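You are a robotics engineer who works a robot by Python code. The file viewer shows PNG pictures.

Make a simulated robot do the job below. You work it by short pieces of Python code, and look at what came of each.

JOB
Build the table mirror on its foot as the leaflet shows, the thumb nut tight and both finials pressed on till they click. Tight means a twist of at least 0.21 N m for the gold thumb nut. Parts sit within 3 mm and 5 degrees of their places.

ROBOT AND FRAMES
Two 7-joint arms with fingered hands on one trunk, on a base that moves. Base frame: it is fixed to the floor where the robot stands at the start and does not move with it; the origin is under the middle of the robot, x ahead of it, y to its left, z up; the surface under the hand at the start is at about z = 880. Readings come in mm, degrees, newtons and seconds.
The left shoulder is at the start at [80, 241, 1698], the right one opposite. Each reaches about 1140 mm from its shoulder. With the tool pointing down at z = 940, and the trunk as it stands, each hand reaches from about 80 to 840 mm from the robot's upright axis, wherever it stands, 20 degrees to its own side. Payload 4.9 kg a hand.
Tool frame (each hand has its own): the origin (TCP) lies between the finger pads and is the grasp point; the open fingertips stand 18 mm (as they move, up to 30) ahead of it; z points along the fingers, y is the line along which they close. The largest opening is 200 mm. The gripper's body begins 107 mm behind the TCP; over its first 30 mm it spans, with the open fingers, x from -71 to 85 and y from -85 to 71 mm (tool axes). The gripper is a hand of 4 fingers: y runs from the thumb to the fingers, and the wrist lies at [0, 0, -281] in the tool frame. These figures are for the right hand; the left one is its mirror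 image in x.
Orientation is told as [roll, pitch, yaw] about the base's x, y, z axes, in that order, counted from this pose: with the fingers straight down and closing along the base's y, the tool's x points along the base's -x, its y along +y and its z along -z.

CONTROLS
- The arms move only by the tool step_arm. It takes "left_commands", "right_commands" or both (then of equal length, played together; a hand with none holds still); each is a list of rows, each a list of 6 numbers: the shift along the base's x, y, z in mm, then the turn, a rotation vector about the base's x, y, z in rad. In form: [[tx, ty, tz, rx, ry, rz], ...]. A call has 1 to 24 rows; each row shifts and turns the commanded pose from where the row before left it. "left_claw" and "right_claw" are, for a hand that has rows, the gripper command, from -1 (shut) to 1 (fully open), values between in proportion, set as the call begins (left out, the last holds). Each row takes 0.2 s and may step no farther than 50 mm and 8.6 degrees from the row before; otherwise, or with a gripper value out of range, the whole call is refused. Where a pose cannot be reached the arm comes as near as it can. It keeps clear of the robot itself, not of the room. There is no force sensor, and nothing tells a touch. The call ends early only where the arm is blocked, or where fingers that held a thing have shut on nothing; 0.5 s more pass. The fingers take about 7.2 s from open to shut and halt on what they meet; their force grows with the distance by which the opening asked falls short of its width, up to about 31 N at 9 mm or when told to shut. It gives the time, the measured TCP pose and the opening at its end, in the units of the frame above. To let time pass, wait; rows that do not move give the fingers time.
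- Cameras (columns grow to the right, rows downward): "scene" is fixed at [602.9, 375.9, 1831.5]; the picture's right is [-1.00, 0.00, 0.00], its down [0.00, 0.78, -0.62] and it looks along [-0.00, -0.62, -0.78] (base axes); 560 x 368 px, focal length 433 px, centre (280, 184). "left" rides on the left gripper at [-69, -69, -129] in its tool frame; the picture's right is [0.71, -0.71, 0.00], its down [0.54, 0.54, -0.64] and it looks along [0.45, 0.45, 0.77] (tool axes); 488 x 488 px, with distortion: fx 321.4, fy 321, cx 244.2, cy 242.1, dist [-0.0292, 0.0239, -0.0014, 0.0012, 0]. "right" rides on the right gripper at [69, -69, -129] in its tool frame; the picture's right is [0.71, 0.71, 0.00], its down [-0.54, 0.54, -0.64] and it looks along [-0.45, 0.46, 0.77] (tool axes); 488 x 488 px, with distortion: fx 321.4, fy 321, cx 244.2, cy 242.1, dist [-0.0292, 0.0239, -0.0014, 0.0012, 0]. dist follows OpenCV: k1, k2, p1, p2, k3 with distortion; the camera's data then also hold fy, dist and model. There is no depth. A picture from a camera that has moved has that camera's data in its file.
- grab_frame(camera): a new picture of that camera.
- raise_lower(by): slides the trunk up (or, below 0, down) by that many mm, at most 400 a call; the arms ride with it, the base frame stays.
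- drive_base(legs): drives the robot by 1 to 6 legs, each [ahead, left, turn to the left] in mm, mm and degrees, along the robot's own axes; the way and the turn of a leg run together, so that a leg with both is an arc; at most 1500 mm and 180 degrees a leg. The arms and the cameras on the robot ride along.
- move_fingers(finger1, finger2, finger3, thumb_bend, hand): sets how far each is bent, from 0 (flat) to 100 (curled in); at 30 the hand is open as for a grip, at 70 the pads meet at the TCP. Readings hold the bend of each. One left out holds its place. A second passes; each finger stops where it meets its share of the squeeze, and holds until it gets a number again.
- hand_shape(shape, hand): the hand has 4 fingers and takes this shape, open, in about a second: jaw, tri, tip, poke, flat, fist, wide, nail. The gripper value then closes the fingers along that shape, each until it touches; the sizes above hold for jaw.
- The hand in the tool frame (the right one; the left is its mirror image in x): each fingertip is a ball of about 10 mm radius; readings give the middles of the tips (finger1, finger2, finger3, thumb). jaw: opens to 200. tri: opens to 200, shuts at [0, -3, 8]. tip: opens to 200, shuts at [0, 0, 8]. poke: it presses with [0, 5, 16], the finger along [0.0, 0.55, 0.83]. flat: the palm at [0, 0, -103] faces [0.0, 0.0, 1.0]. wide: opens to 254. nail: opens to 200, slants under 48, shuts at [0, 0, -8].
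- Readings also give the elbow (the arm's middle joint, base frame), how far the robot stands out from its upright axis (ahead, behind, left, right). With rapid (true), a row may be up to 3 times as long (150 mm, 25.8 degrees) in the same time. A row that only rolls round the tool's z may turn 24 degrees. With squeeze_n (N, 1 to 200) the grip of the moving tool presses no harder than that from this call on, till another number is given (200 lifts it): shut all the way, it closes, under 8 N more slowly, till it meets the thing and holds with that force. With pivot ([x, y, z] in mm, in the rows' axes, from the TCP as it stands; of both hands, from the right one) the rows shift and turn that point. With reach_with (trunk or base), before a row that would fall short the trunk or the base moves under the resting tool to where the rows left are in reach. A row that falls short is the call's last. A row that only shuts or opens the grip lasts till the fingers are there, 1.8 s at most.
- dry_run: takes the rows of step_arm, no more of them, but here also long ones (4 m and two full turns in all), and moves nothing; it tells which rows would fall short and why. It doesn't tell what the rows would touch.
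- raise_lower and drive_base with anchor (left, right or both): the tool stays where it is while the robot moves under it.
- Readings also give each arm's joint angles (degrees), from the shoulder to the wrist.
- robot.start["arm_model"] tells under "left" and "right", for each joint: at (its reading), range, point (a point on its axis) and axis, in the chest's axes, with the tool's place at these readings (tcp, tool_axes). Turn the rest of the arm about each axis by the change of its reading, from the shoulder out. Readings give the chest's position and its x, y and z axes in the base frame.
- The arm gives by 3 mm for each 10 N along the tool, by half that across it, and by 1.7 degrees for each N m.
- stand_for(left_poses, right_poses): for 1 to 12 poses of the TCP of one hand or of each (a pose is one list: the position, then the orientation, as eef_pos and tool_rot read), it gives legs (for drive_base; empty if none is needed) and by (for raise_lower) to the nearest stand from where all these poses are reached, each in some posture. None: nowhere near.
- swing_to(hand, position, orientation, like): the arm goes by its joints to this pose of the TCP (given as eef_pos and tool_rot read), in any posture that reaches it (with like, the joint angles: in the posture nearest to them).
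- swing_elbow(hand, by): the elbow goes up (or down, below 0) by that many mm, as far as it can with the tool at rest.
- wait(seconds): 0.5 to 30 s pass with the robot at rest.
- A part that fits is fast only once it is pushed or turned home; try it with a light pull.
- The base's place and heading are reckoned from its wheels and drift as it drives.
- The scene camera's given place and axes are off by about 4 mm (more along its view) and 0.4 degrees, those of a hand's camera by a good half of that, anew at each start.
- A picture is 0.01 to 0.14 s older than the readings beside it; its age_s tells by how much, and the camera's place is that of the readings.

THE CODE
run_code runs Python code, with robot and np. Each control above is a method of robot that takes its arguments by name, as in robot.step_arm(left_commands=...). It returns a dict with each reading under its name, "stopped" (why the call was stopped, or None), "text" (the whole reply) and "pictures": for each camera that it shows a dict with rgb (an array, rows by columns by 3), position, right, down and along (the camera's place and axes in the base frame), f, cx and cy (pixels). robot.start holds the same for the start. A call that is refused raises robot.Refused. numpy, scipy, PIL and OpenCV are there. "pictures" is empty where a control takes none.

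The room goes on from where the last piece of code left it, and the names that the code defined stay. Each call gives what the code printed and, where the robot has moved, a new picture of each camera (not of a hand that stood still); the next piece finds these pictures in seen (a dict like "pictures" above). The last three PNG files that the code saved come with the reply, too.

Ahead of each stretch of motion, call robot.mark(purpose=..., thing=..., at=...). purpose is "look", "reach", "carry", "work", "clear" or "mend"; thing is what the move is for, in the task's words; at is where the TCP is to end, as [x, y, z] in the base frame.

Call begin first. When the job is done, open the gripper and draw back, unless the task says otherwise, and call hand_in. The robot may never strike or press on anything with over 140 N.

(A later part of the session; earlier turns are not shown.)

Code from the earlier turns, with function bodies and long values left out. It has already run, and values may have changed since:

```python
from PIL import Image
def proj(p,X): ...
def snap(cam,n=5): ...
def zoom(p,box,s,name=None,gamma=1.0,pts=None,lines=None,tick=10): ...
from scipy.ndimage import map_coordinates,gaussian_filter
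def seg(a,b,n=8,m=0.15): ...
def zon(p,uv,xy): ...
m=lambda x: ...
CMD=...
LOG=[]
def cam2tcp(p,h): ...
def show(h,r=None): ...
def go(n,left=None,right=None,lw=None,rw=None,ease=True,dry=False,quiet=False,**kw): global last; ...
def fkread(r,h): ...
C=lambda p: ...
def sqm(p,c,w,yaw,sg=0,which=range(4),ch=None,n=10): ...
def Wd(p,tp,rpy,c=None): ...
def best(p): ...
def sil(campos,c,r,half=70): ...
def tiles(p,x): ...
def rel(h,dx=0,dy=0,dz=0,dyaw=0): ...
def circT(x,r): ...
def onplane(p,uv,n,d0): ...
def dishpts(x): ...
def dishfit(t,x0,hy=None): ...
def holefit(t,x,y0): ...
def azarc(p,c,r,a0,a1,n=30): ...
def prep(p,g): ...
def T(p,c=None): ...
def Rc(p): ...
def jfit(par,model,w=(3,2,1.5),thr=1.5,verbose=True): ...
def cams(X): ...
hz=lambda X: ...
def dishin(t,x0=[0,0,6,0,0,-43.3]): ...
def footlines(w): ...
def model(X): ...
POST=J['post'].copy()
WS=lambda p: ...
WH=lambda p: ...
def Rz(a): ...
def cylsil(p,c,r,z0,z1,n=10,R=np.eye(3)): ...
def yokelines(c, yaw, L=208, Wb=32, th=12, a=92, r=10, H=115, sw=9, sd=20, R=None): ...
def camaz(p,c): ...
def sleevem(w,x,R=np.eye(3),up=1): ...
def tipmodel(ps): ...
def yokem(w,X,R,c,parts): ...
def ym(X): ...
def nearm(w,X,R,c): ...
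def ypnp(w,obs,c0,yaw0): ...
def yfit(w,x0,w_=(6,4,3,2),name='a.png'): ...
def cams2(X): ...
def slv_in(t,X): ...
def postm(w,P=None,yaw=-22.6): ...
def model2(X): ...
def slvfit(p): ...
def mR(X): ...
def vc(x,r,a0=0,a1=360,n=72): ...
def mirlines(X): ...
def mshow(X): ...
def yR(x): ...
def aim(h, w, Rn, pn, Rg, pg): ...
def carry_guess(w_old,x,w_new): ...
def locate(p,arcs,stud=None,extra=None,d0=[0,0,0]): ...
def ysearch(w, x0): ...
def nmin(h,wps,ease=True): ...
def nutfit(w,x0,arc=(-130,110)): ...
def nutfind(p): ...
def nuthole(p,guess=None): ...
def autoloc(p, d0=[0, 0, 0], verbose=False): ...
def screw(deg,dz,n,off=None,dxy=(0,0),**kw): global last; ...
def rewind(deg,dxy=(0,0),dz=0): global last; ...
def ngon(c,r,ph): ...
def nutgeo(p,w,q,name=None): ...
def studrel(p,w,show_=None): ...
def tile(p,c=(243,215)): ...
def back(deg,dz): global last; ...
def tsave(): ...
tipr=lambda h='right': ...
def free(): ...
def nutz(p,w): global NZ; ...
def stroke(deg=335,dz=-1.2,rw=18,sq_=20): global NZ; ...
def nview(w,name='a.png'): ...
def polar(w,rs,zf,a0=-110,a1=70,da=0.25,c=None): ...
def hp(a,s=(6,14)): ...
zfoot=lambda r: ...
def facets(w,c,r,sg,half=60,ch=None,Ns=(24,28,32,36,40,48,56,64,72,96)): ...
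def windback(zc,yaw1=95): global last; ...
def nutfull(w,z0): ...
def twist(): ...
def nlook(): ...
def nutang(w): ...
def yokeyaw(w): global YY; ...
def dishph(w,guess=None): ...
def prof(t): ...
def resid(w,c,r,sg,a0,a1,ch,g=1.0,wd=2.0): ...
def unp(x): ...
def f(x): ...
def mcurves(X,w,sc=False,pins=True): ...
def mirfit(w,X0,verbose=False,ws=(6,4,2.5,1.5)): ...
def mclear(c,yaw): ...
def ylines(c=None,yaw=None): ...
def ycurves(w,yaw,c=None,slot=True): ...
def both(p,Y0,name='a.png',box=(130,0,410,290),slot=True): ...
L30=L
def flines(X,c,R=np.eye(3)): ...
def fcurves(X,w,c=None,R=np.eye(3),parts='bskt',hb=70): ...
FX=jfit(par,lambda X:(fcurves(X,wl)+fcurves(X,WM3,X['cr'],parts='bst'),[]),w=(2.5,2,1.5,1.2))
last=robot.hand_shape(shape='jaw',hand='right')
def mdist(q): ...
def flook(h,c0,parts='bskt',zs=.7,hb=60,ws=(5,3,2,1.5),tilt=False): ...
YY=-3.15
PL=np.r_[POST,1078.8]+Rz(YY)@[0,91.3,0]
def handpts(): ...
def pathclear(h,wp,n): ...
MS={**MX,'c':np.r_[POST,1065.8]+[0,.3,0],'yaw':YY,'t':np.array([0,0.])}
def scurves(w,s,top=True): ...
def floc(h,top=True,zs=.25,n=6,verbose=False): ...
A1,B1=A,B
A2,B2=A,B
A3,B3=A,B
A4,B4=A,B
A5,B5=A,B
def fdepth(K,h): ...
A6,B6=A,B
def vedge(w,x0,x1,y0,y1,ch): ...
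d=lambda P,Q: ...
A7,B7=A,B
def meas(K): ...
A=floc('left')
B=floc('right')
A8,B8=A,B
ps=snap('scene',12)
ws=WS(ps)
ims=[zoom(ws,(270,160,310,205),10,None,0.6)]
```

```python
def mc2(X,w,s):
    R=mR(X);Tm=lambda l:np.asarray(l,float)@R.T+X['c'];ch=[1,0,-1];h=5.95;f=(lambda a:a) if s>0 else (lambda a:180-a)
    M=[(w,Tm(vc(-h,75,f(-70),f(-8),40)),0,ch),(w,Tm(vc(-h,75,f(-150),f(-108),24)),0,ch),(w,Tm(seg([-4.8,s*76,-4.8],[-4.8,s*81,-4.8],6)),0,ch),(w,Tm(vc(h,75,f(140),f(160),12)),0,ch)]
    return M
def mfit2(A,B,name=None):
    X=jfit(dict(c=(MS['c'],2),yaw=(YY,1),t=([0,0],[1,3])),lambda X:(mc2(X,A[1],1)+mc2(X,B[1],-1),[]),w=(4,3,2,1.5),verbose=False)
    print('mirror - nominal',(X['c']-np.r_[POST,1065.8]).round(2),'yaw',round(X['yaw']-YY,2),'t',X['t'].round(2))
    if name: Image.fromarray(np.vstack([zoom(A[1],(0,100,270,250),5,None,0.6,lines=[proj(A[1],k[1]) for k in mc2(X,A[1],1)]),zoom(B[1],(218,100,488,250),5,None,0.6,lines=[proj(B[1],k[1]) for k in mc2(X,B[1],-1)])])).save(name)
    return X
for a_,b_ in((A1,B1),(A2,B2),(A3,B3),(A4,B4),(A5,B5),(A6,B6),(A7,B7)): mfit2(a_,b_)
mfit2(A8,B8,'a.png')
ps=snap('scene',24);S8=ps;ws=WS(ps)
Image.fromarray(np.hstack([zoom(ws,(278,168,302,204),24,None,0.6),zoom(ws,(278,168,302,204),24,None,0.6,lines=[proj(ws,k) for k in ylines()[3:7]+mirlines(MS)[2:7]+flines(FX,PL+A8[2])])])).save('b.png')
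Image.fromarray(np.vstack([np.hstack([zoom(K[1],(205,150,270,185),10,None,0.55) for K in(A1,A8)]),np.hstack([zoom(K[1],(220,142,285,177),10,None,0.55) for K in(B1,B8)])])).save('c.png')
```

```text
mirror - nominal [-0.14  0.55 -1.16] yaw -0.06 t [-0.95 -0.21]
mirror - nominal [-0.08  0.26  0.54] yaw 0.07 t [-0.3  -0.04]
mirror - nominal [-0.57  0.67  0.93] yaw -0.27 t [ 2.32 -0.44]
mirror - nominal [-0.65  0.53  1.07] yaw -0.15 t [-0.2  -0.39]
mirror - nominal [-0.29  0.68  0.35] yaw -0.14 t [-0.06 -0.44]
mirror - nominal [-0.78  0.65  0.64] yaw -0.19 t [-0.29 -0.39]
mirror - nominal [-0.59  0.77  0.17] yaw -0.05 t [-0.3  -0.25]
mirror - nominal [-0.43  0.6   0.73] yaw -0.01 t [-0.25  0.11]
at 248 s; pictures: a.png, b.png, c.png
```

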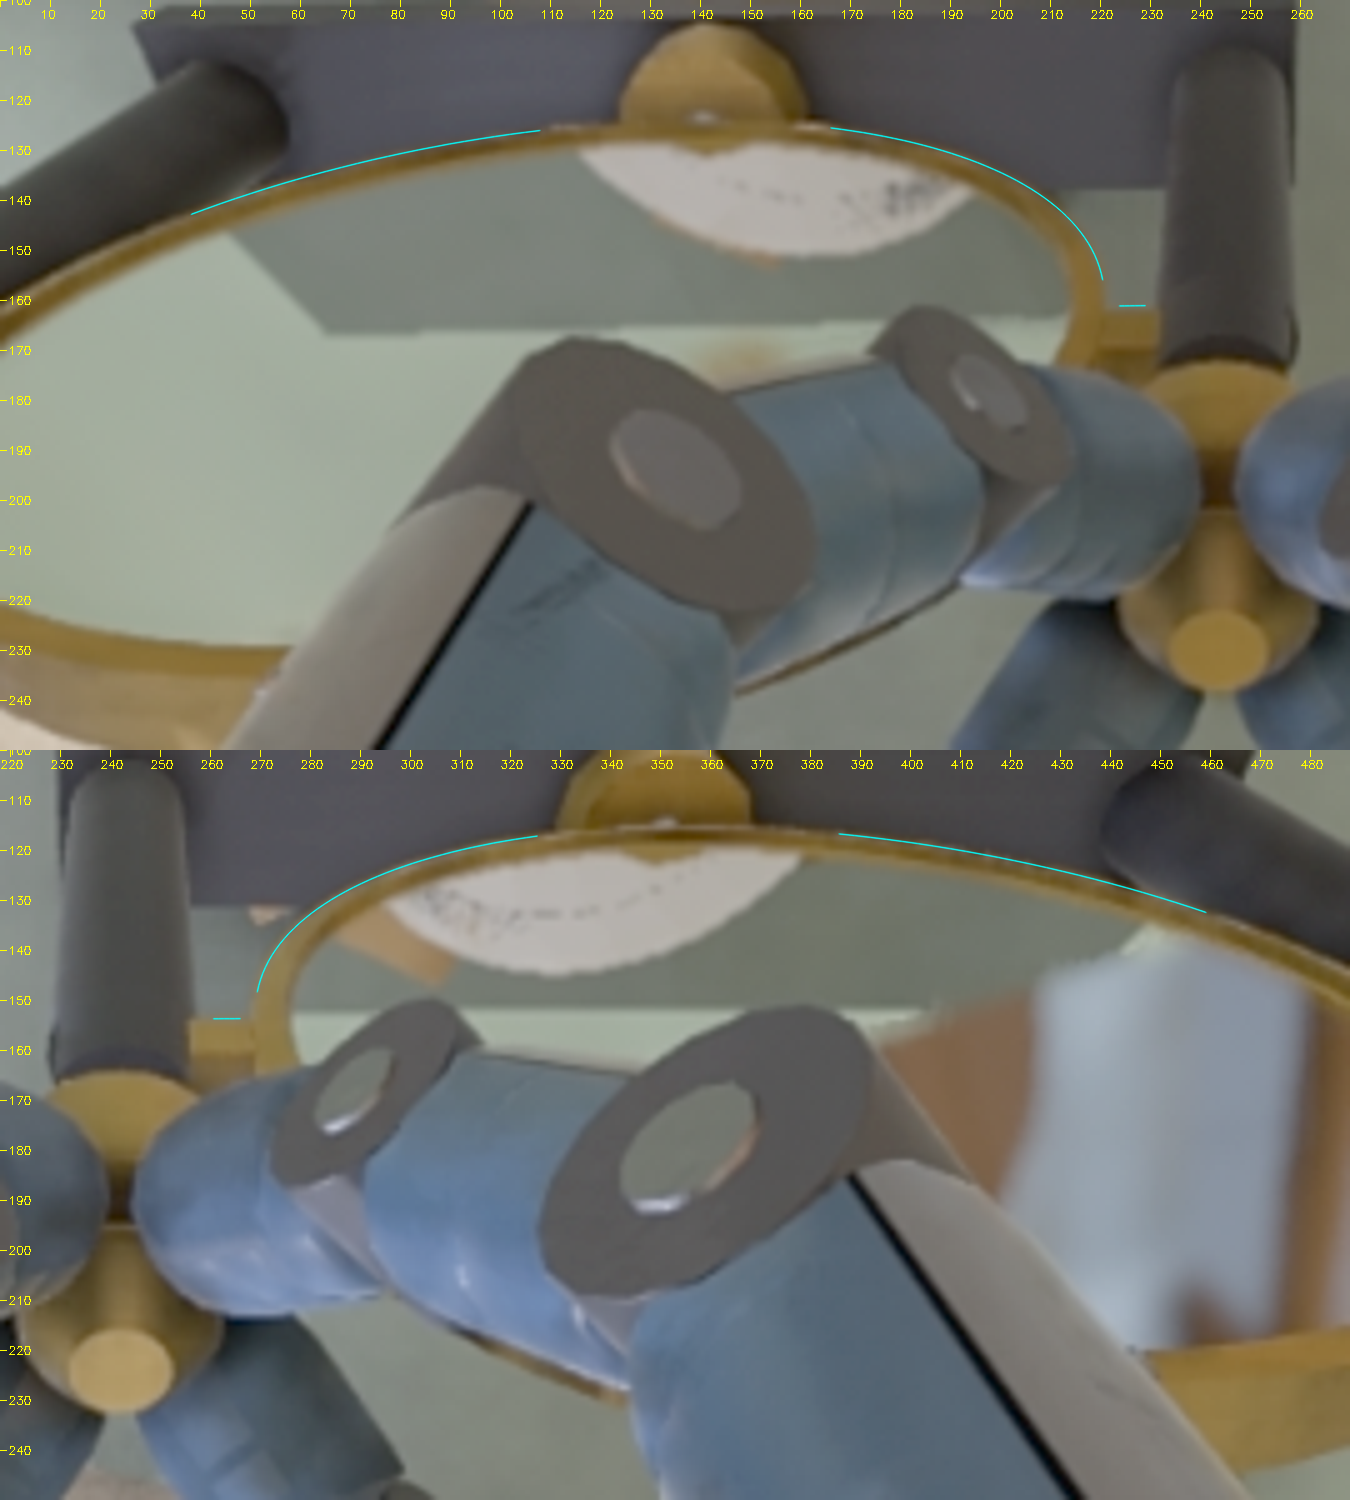

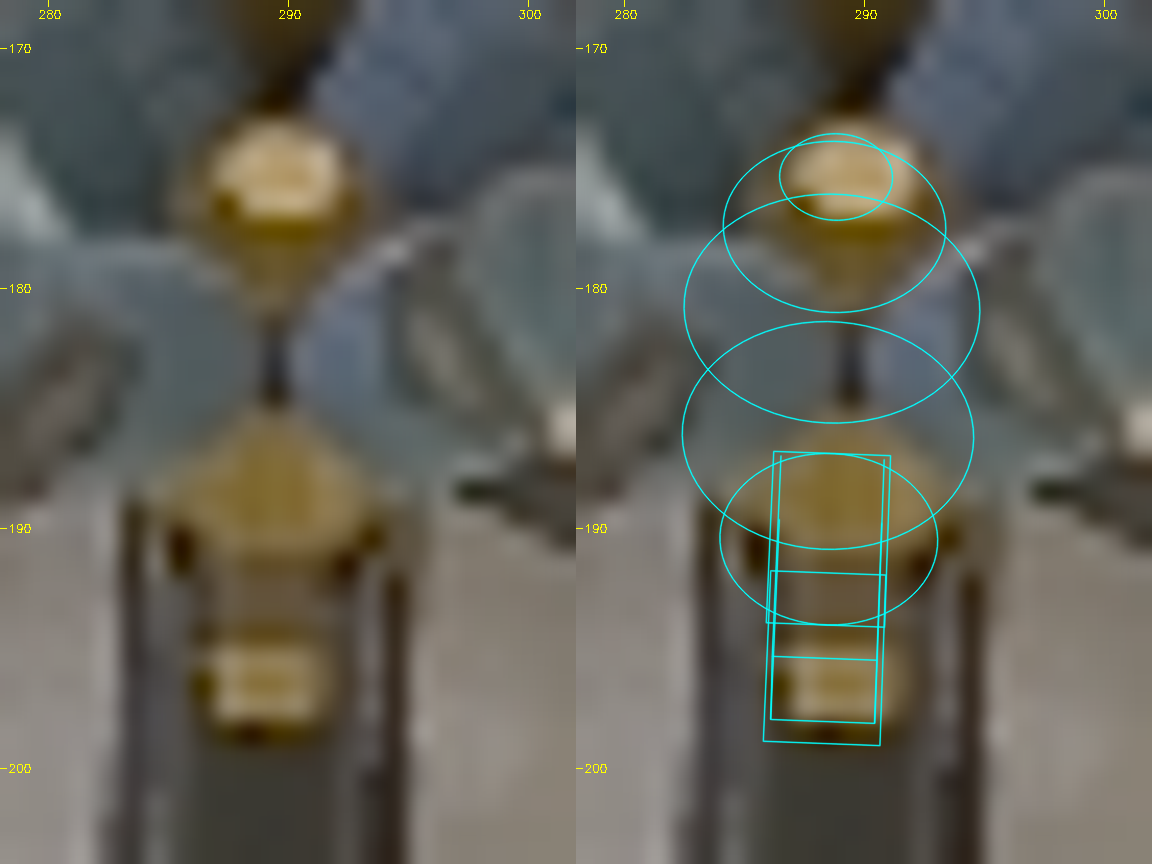

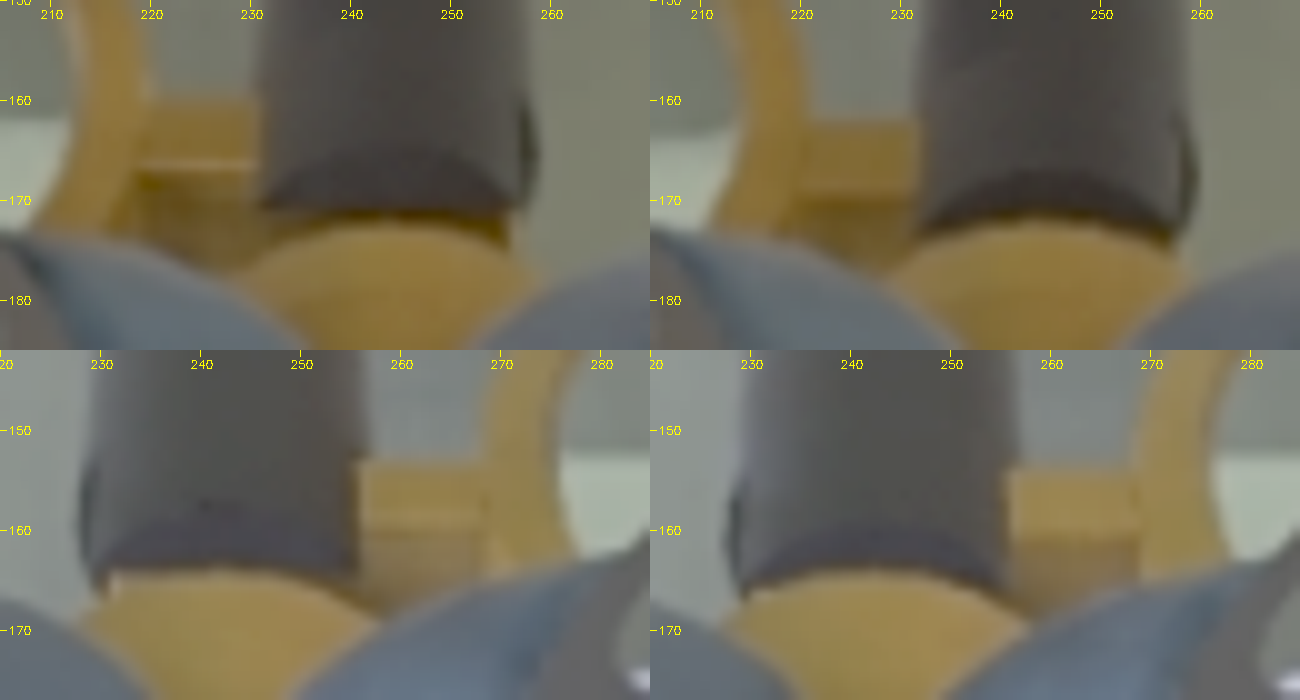

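```python
HIST=[]
def sblob(ps):
    a=ps['rgb'].astype(float);r=gaussian_filter(a[...,0]-a[...,2]*.5,.7)
    def cen(y0,y1):
        q=r[y0:y1,286:293];m=np.clip(q-.8*q.max(),0,None);Y_,X_=np.mgrid[y0:y1,286:293]+.5;return (m*X_).sum()/m.sum(),(m*Y_).sum()/m.sum()
    return cen(172,186)
def stage(tagn):
    import io,contextlib
    with contextlib.redirect_stdout(io.StringIO()):
        A=floc('left',top=False,zs=1,n=8);B=floc('right',top=False,zs=1,n=8)
    ps=snap('scene',16);u,v=sblob(ps);zs_=zon(WS(ps),(u,v),PL[:2])[2]-FX['h3']-1078.8
    HIST.append((tagn,A,B,ps,last,CMD['left'][0].copy(),CMD['right'][0].copy()))
    print(tagn,'chest',last['chest axes'][2][:2],last['chest position'][:2],'scene depth %.2f'%zs_,'uv %.2f %.2f'%(u,v))
    for K,h,e in((A,'left',((241,247,168,178),(241,246,234,244))),(B,'right',((239,246,160,170),(240,244,228,238)))):
        print('   ',h,'cmd z %.1f'%CMD[h][0][2],'read',best(K[0])[0].round(1),'pic',K[1]['tp'].round(2),'depth',[float(x) for x in fdepth(K,h)],'rim,knob px',[vedge(K[1],*b,[1,0,-1]) for b in e],'r',tipr(h))
u,v=sblob(S8);print('hover scene',zon(WS(S8),(u,v),PL[:2])[2]-FX['h3']-1078.8,u,v)
robot.mark(purpose='work',thing='finials',at=[563.6,-394.8,1106])
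go(6,left=[[575.0,-213.3,1108.6,-138.2]],right=[[564.8,-394.6,1108.3,-48.4]],quiet=True);stage('on')
```

```text
hover scene 15.004370971130811 289.7572599206172 175.49200439161223
on chest [0.0026, -0.0014] [104.8, -52.0] scene depth -7.15 uv 289.21 182.10
    left cmd z 1108.6 read [ 573.2 -211.6 1108.6] pic [ 573.81 -212.3  1110.46] depth [-5.07, -4.48] rim,knob px [172.43, 237.99] r [16.61 15.81 16.   17.3 ]
    right cmd z 1108.3 read [ 561.9 -394.4 1110.5] pic [ 562.58 -394.56 1112.69] depth [-3.26, -2.55] rim,knob px [164.88, 232.33] r [16.11 16.1  16.8  16.5 ]
at 249 s; pictures: scene, right, left
```

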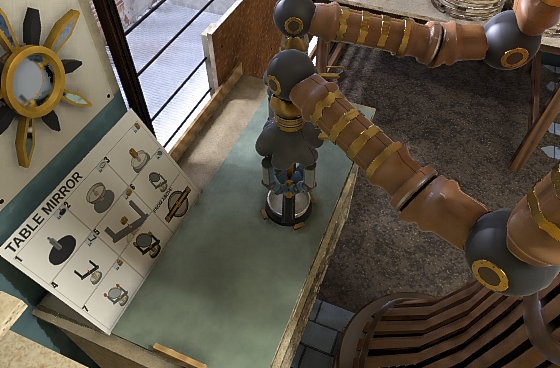

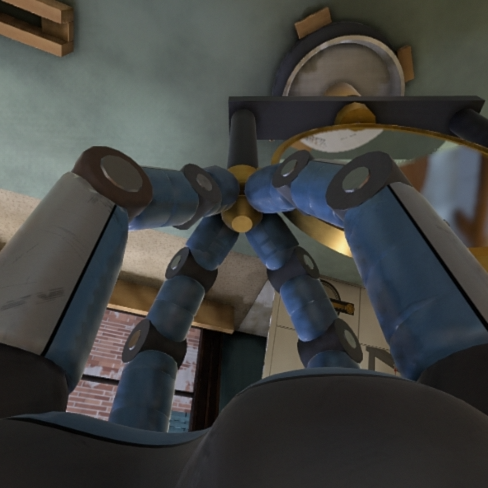

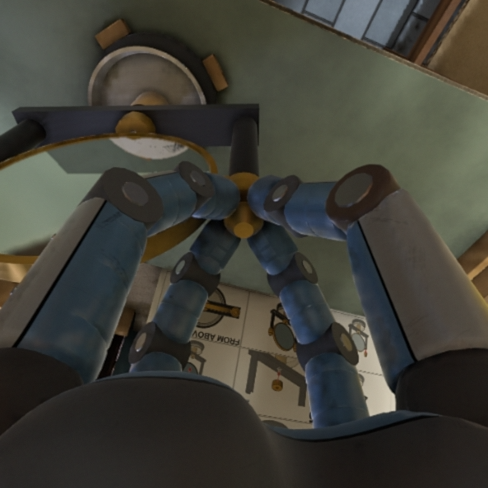

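```python
go(2,left=[rel('left',dz=-3)],right=[rel('right',dx=.4,dz=-3)],quiet=True);stage('p1')
go(2,left=[rel('left',dz=-2.5)],right=[rel('right',dz=-2.5)],quiet=True);stage('p2')
go(2,left=[rel('left',dx=.3,dz=-3.5)],right=[rel('right',dx=.3,dz=-3.5)],quiet=True);stage('p3')
Image.fromarray(np.hstack([zoom(H[3],(278,172,302,204),14,None,0.6) for H in HIST[-4:]])).save('a.png')
```

```text
p1 chest [0.0022, -0.0014] [104.1, -52.0] scene depth -7.61 uv 289.31 182.24
    left cmd z 1105.6 read [ 572.3 -212.  1106.8] pic [ 573.58 -212.52 1109.15] depth [-6.53, -5.97] rim,knob px [172.73, 238.25] r [16.61 15.93 16.   17.01]
    right cmd z 1105.3 read [ 562.6 -393.6 1108.2] pic [ 562.72 -394.58 1110.06] depth [-5.8, -4.78] rim,knob px [164.7, 232.49] r [16.11 16.1  16.8  16.7 ]
p2 chest [0.0018, -0.0011] [103.6, -50.6] scene depth -8.37 uv 289.37 182.46
    left cmd z 1103.1 read [ 572.3 -212.1 1106.6] pic [ 573.59 -212.59 1108.77] depth [-6.64, -6.1] rim,knob px [172.8, 238.7] r [16.61 15.93 16.   17.01]
    right cmd z 1102.8 read [ 562.1 -393.3 1106. ] pic [ 563.08 -394.43 1108.71] depth [-6.0, -5.46] rim,knob px [165.06, 232.82] r [16.11 16.1  16.8  16.7 ]
p3 chest [0.0007, -0.0004] [101.1, -48.7] scene depth -7.86 uv 289.14 182.30
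    left cmd z 1099.6 read [ 572.4 -212.1 1106.5] pic [ 573.67 -212.61 1108.51] depth [-6.39, -5.92] rim,knob px [173.02, 239.08] r [16.61 15.93 16.   17.01]
    right cmd z 1099.3 read [ 562.8 -393.3 1106.5] pic [ 563.42 -394.3  1108.9 ] depth [-4.88, -4.5] rim,knob px [165.18, 233.12] r [16.6 16.1 16.8 16.7]
at 251 s; pictures: scene, right, a.png
```

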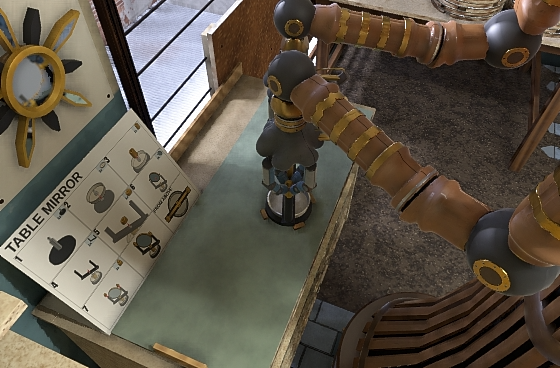

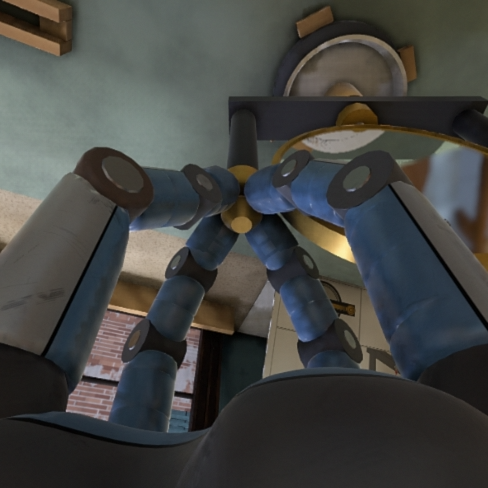

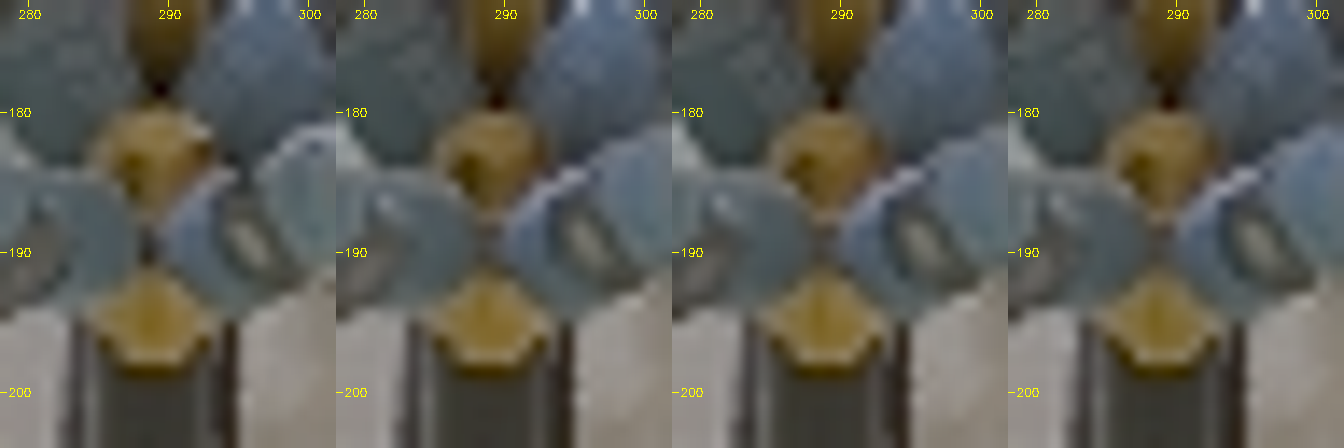

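```python
go(4,left=[rel('left',dx=.6,dy=-.3,dz=-11.6)],right=[rel('right',dx=.5,dy=-.4,dz=-11.6)],quiet=True);stage('p4')
print(last['left_fingertips'],last['right_fingertips'])
Image.fromarray(np.hstack([zoom(H[3],(278,172,302,204),14,None,0.6) for H in HIST[-4:]])).save('a.png')
Image.fromarray(np.hstack([zoom(HIST[-1][1][1],(140,140,300,300),4.5,None,0.6),zoom(HIST[-1][2][1],(185,135,345,295),4.5,None,0.6)])).save('b.png')
```

```text
p4 chest [-0.0023, 0.0013] [95.5, -46.4] scene depth -8.80 uv 289.19 182.58
    left cmd z 1088.0 read [ 572.  -211.7 1105.6] pic [ 573.39 -212.51 1107.38] depth [-7.07, -6.3] rim,knob px [173.57, 240.19] r [17.31 15.51 15.1  15.8 ]
    right cmd z 1087.7 read [ 562.2 -392.8 1105.6] pic [ 563.08 -394.21 1108.21] depth [-5.28, -4.81] rim,knob px [165.59, 234.46] r [16.6  16.21 17.   16.  ]
[[-17.3, -0.5, 6.1], [-0.5, 15.5, 7.2], [15.1, 0.3, 5.1], [0.1, -15.8, 7.1]] [[16.6, 0.0, 6.6], [-0.5, 16.2, 6.0], [-17.0, 0.3, 5.5], [0.4, -16.0, 6.0]]
at 252 s; pictures: scene, a.png, b.png
```

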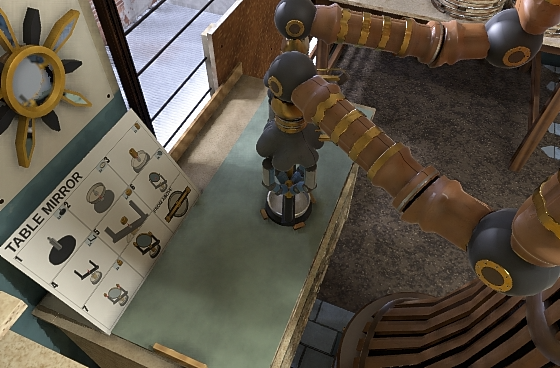

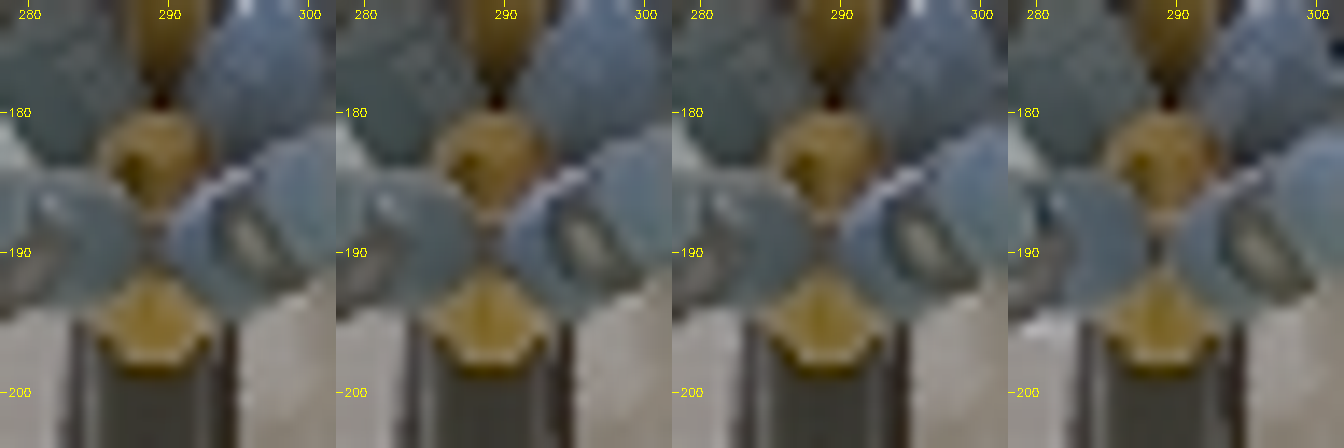

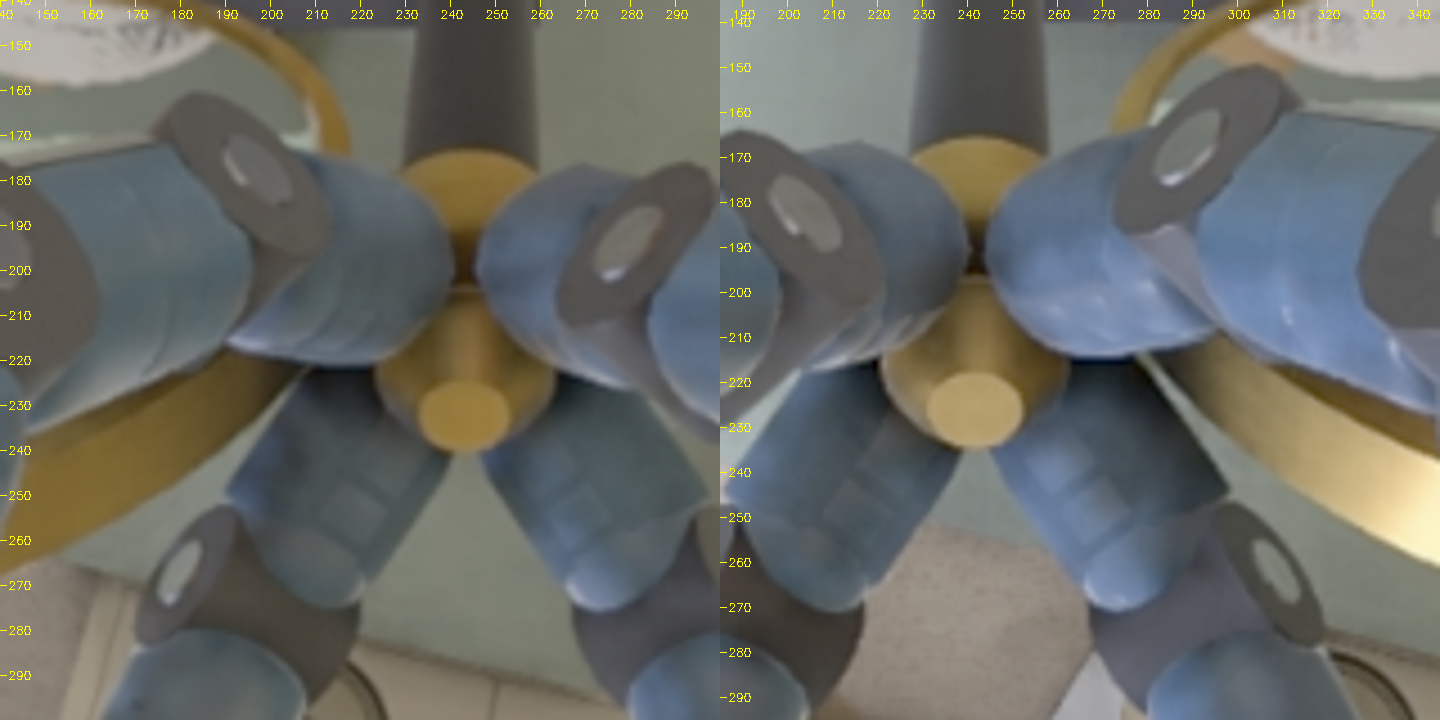

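```python
go(8,left=[[575.0,-213.3,1105.6,-138.2]],right=[[565.2,-394.6,1105.3,-48.4]],quiet=True);stage('u0')
go(3,left=[rel('left',dz=2.6)],right=[rel('right',dz=2.6)],quiet=True);stage('u1')
def sedge(ps):
    a=ps['rgb'].astype(float);g=a[:,287:291].mean(1)@[.5,.5,0];hi=g[195:197].mean();lo=g[200:202].mean();return round(float(196+((g[196:200]-lo)/(hi-lo)).sum()),2),g[194:201].round()
for H in HIST: print(H[0],sedge(H[3]))
Image.fromarray(np.vstack([np.hstack([zoom(H[1][1],(205,155,245,190),5,None,0.55) for H in HIST[-7:]]),np.hstack([zoom(H[2][1],(240,147,280,182),5,None,0.55) for H in HIST[-7:]])])).save('a.png')
```

```text
u0 chest [0.0021, -0.0012] [103.5, -51.0] scene depth -8.74 uv 289.38 182.57
    left cmd z 1105.6 read [ 571.7 -213.1 1106.6] pic [ 573.64 -212.77 1108.8 ] depth [-6.6, -5.93] rim,knob px [172.8, 238.78] r [16.6  16.51 15.5  16.62]
    right cmd z 1105.3 read [ 562.8 -392.5 1106.9] pic [ 563.42 -394.22 1108.97] depth [-5.61, -5.05] rim,knob px [164.64, 232.43] r [16.22 15.8  17.22 17.5 ]
u1 chest [0.0032, -0.0017] [105.4, -52.2] scene depth -8.51 uv 289.39 182.51
    left cmd z 1108.2 read [ 571.6 -212.9 1107. ] pic [ 573.59 -212.54 1109.21] depth [-6.54, -6.03] rim,knob px [172.66, 238.07] r [16.6  16.23 15.5  16.62]
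    right cmd z 1107.9 read [ 562.4 -392.7 1107.4] pic [ 562.98 -394.49 1109.34] depth [-5.84, -5.24] rim,knob px [164.91, 232.36] r [15.5  15.8  16.61 16.02]
on (198.19, array([71., 70., 74., 81., 20., 19., 20.]))
p1 (198.15, array([73., 71., 73., 80., 20., 20., 20.]))
p2 (198.2, array([72., 71., 73., 80., 21., 20., 21.]))
p3 (198.21, array([68., 67., 69., 78., 20., 19., 20.]))
p4 (198.2, array([68., 68., 70., 80., 21., 20., 22.]))
u0 (198.23, array([70., 68., 72., 82., 18., 20., 21.]))
u1 (198.22, array([70., 70., 74., 84., 19., 21., 22.]))
at 255 s; pictures: scene, a.png
```

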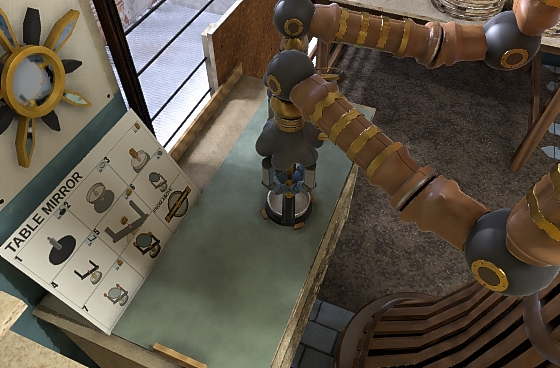

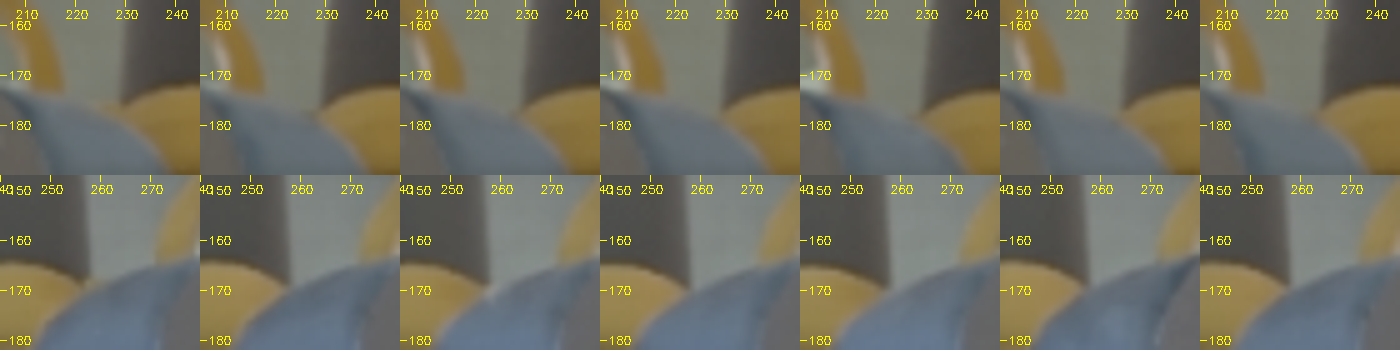

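```python
go(2,left=[rel('left',dz=1.4)],right=[rel('right',dz=.8)],quiet=True);stage('u2')
Image.fromarray(np.vstack([np.hstack([zoom(H[1][1],(205,155,245,190),5,None,0.55) for H in HIST[-7:]]),np.hstack([zoom(H[2][1],(240,147,280,182),5,None,0.55) for H in HIST[-7:]])])).save('a.png')
Image.fromarray(np.hstack([d(HIST[-1][1],HIST[-3][1])[:300],d(HIST[-1][2],HIST[-3][2])[:300]])).resize((1952,600),Image.BICUBIC).save('b.png')
```

```text
u2 chest [0.0022, -0.0013] [103.9, -52.8] scene depth -5.20 uv 288.81 181.51
    left cmd z 1109.6 read [ 571.7 -212.5 1110.6] pic [ 573.22 -212.52 1112.46] depth [-3.91, -2.9] rim,knob px [172.62, 238.65] r [16.6  15.71 15.92 16.62]
    right cmd z 1108.7 read [ 561.8 -392.8 1110.7] pic [ 562.94 -394.02 1113.48] depth [-2.34, -1.1] rim,knob px [164.48, 232.36] r [15.5  15.8  17.24 17.3 ]
at 256 s; pictures: scene, right, left, a.png, b.png
```

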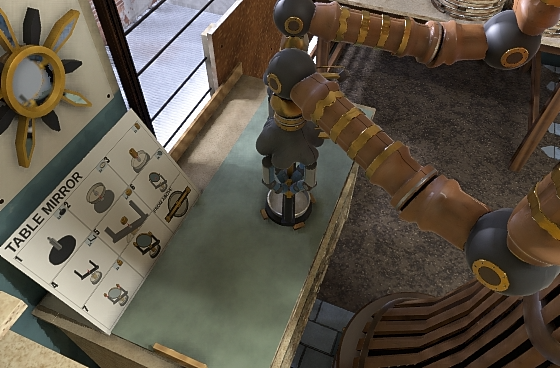

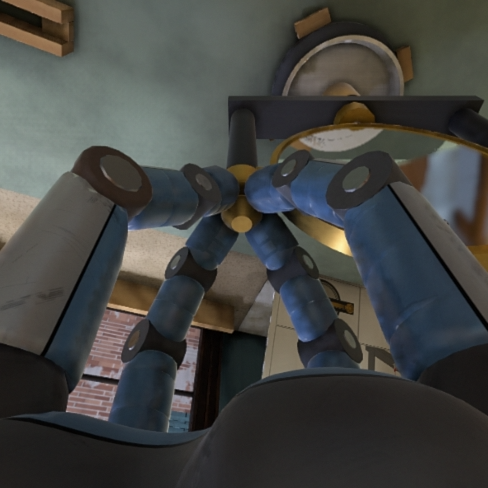

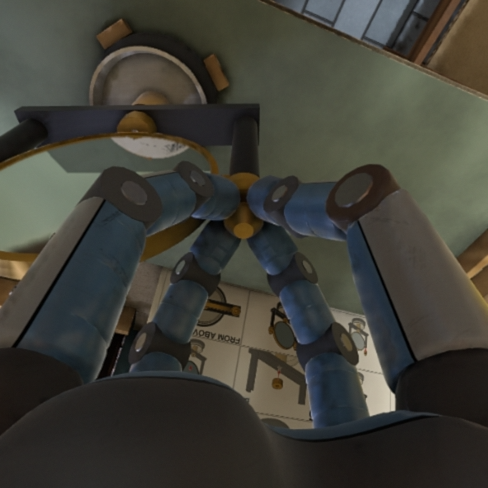

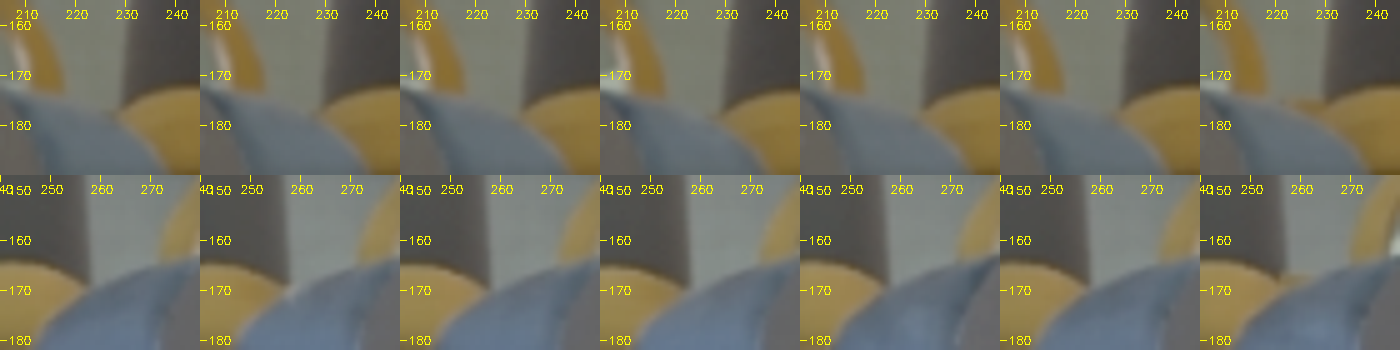

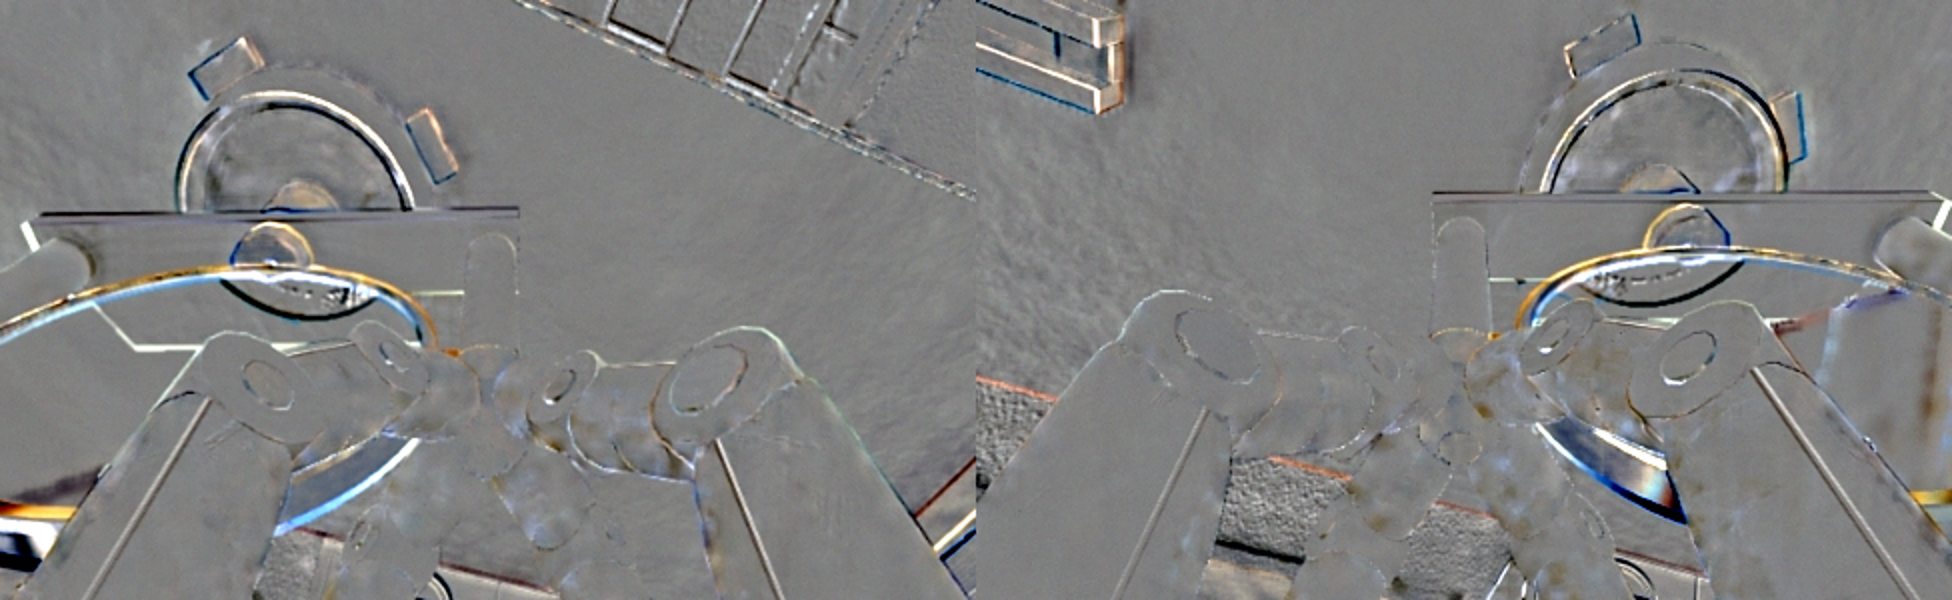

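```python
robot.mark(purpose='mend',thing='finials',at=[563.6,-394.8,1121])
go(3,left=[[575.0,-213.3,1121,-138.2]],right=[[565.3,-394.7,1120,-48.4]],quiet=True);stage('clear')
robot.mark(purpose='work',thing='finials',at=[563.6,-394.8,1106])
go(7,left=[[575.2,-213.3,1099.6,-138.2]],right=[[565.5,-394.7,1099.3,-48.4]],quiet=True);stage('press')
```

```text
clear chest [0.0026, -0.0015] [104.8, -49.6] scene depth 6.21 uv 289.41 178.14
    left cmd z 1121.0 read [ 572.3 -212.4 1119.9] pic [ 573.58 -212.96 1121.84] depth [-6.0, -7.38] rim,knob px [172.44, 237.88] r [16.6  15.71 15.92 16.7 ]
    right cmd z 1120.0 read [ 563.5 -394.9 1120.9] pic [ 564.05 -394.92 1122.9 ] depth [-6.0, -9.47] rim,knob px [164.43, 232.38] r [15.5  15.8  17.24 17.3 ]
press chest [0.0009, -0.0004] [101.6, -49.9] scene depth -8.23 uv 289.34 182.42
    left cmd z 1099.6 read [ 572.9 -211.9 1107.5] pic [ 573.86 -212.74 1108.74] depth [-6.47, -5.97] rim,knob px [172.53, 238.34] r [16.6  16.03 16.3  16.7 ]
    right cmd z 1099.3 read [ 562.7 -393.4 1106.9] pic [ 563.15 -394.19 1108.87] depth [-5.07, -4.71] rim,knob px [165.34, 233.42] r [15.21 15.8  16.51 16.12]
at 259 s; pictures: scene, right, left
```

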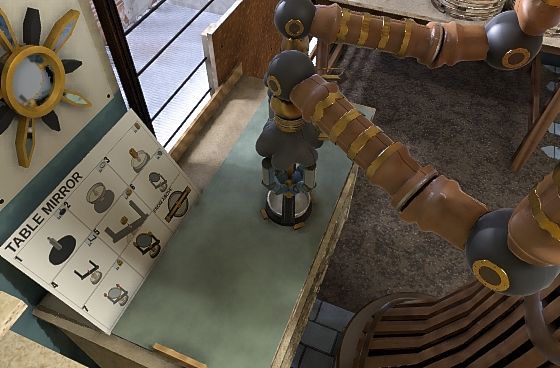

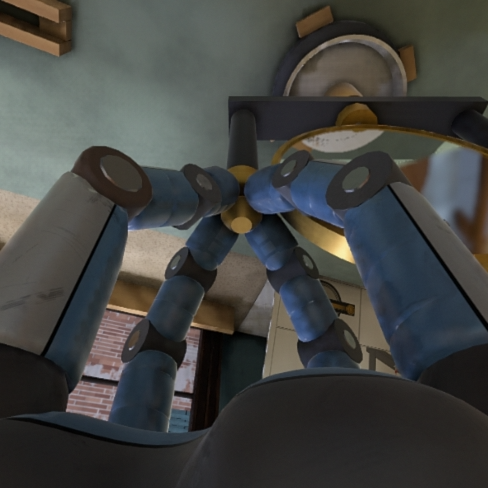

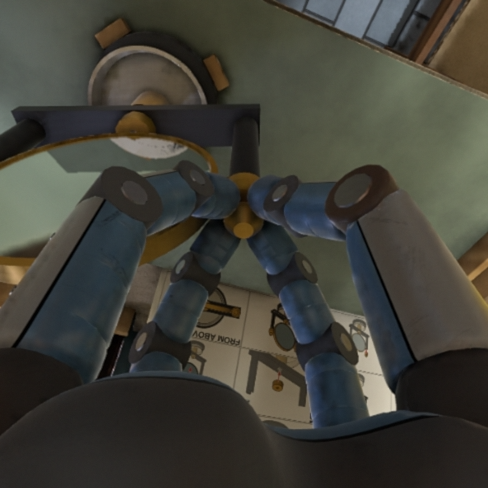

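```python
go(7,left=[[575.0,-213.3,1107.7,-138.2]],right=[[565.2,-394.6,1107.3,-48.4]],quiet=True);stage('check')
Image.fromarray(np.vstack([np.hstack([zoom(H[1][1],(205,155,245,190),5,None,0.55) for H in HIST[-7:]]),np.hstack([zoom(H[2][1],(240,147,280,182),5,None,0.55) for H in HIST[-7:]])])).save('a.png')
```

```text
check chest [0.003, -0.0017] [105.2, -51.9] scene depth -7.33 uv 289.09 182.15
    left cmd z 1107.7 read [ 572.6 -212.1 1107.7] pic [ 573.79 -212.7  1109.32] depth [-6.36, -5.98] rim,knob px [172.36, 237.78] r [16.6  16.03 16.3  16.7 ]
    right cmd z 1107.3 read [ 561.3 -393.2 1106.7] pic [ 562.88 -394.11 1109.5 ] depth [-5.83, -5.22] rim,knob px [164.97, 232.46] r [16.81 15.8  16.51 16.61]
at 261 s; pictures: scene, a.png
```

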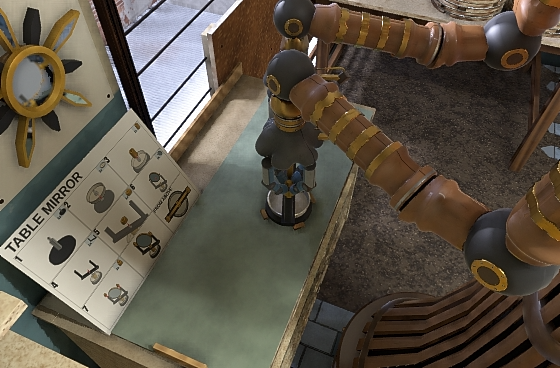

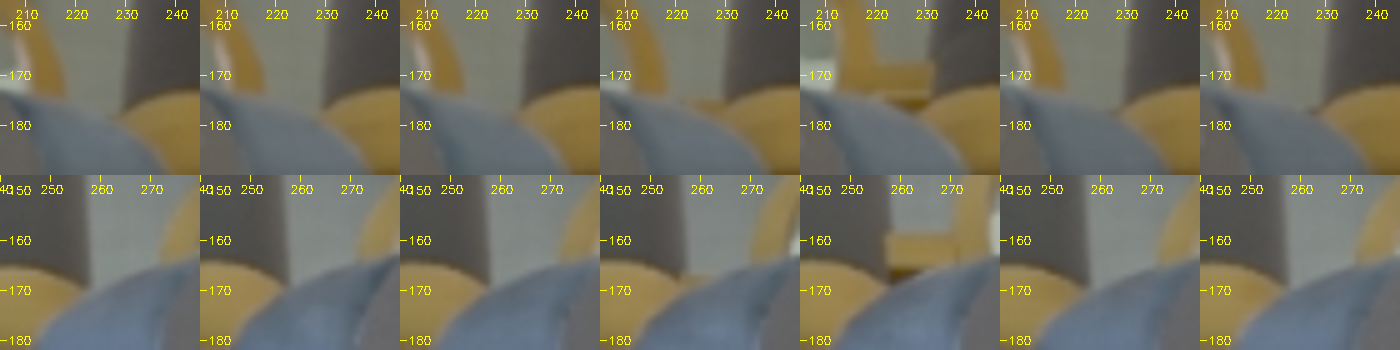

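```python
robot.mark(purpose='clear',thing='finials',at=[540,-450,1200])
go(1,left=[rel('left',dz=-1.3)],right=[rel('right',dz=-1.3)],lw=56,rw=56,quiet=True)
if min(tipr('left').min(),tipr('right').min())<35: go(1,left=[],right=[],lw=56,rw=56,quiet=True)
stage('open');A,B=HIST[-1][1:3];mfit2(A,B)
Image.fromarray(np.hstack([zoom(A[1],(170,130,310,270),5,None,0.6),zoom(B[1],(175,122,315,262),5,None,0.6)])).save('a.png')
print(last['left_fingertips'],last['right_fingertips'])
```

```text
open chest [0.0025, -0.0014] [104.0, -51.3] scene depth -11.48 uv 289.85 183.39
    left cmd z 1106.4 read [ 573.3 -212.  1105.5] pic [ 574.6  -212.34 1107.71] depth [-6.63, -6.28] rim,knob px [172.03, 238.1] r [38.8 38.1 36.8 38.1]
    right cmd z 1106.0 read [ 560.9 -393.2 1106.3] pic [ 561.78 -393.78 1108.95] depth [-5.41, -5.08] rim,knob px [167.64, 235.24] r [36.8 37.4 37.6 37.6]
mirror - nominal [ 0.32  0.85 -0.8 ] yaw -0.57 t [-1.5   0.54]
[[-38.8, 0.2, 8.2], [-0.3, 38.1, 7.5], [36.8, 0.1, 8.3], [-0.1, -38.1, 8.4]] [[36.8, 0.2, 7.7], [0.2, 37.4, 7.6], [-37.6, 0.5, 8.0], [0.1, -37.6, 8.4]]
at 263 s; pictures: scene, right, left, a.png
```

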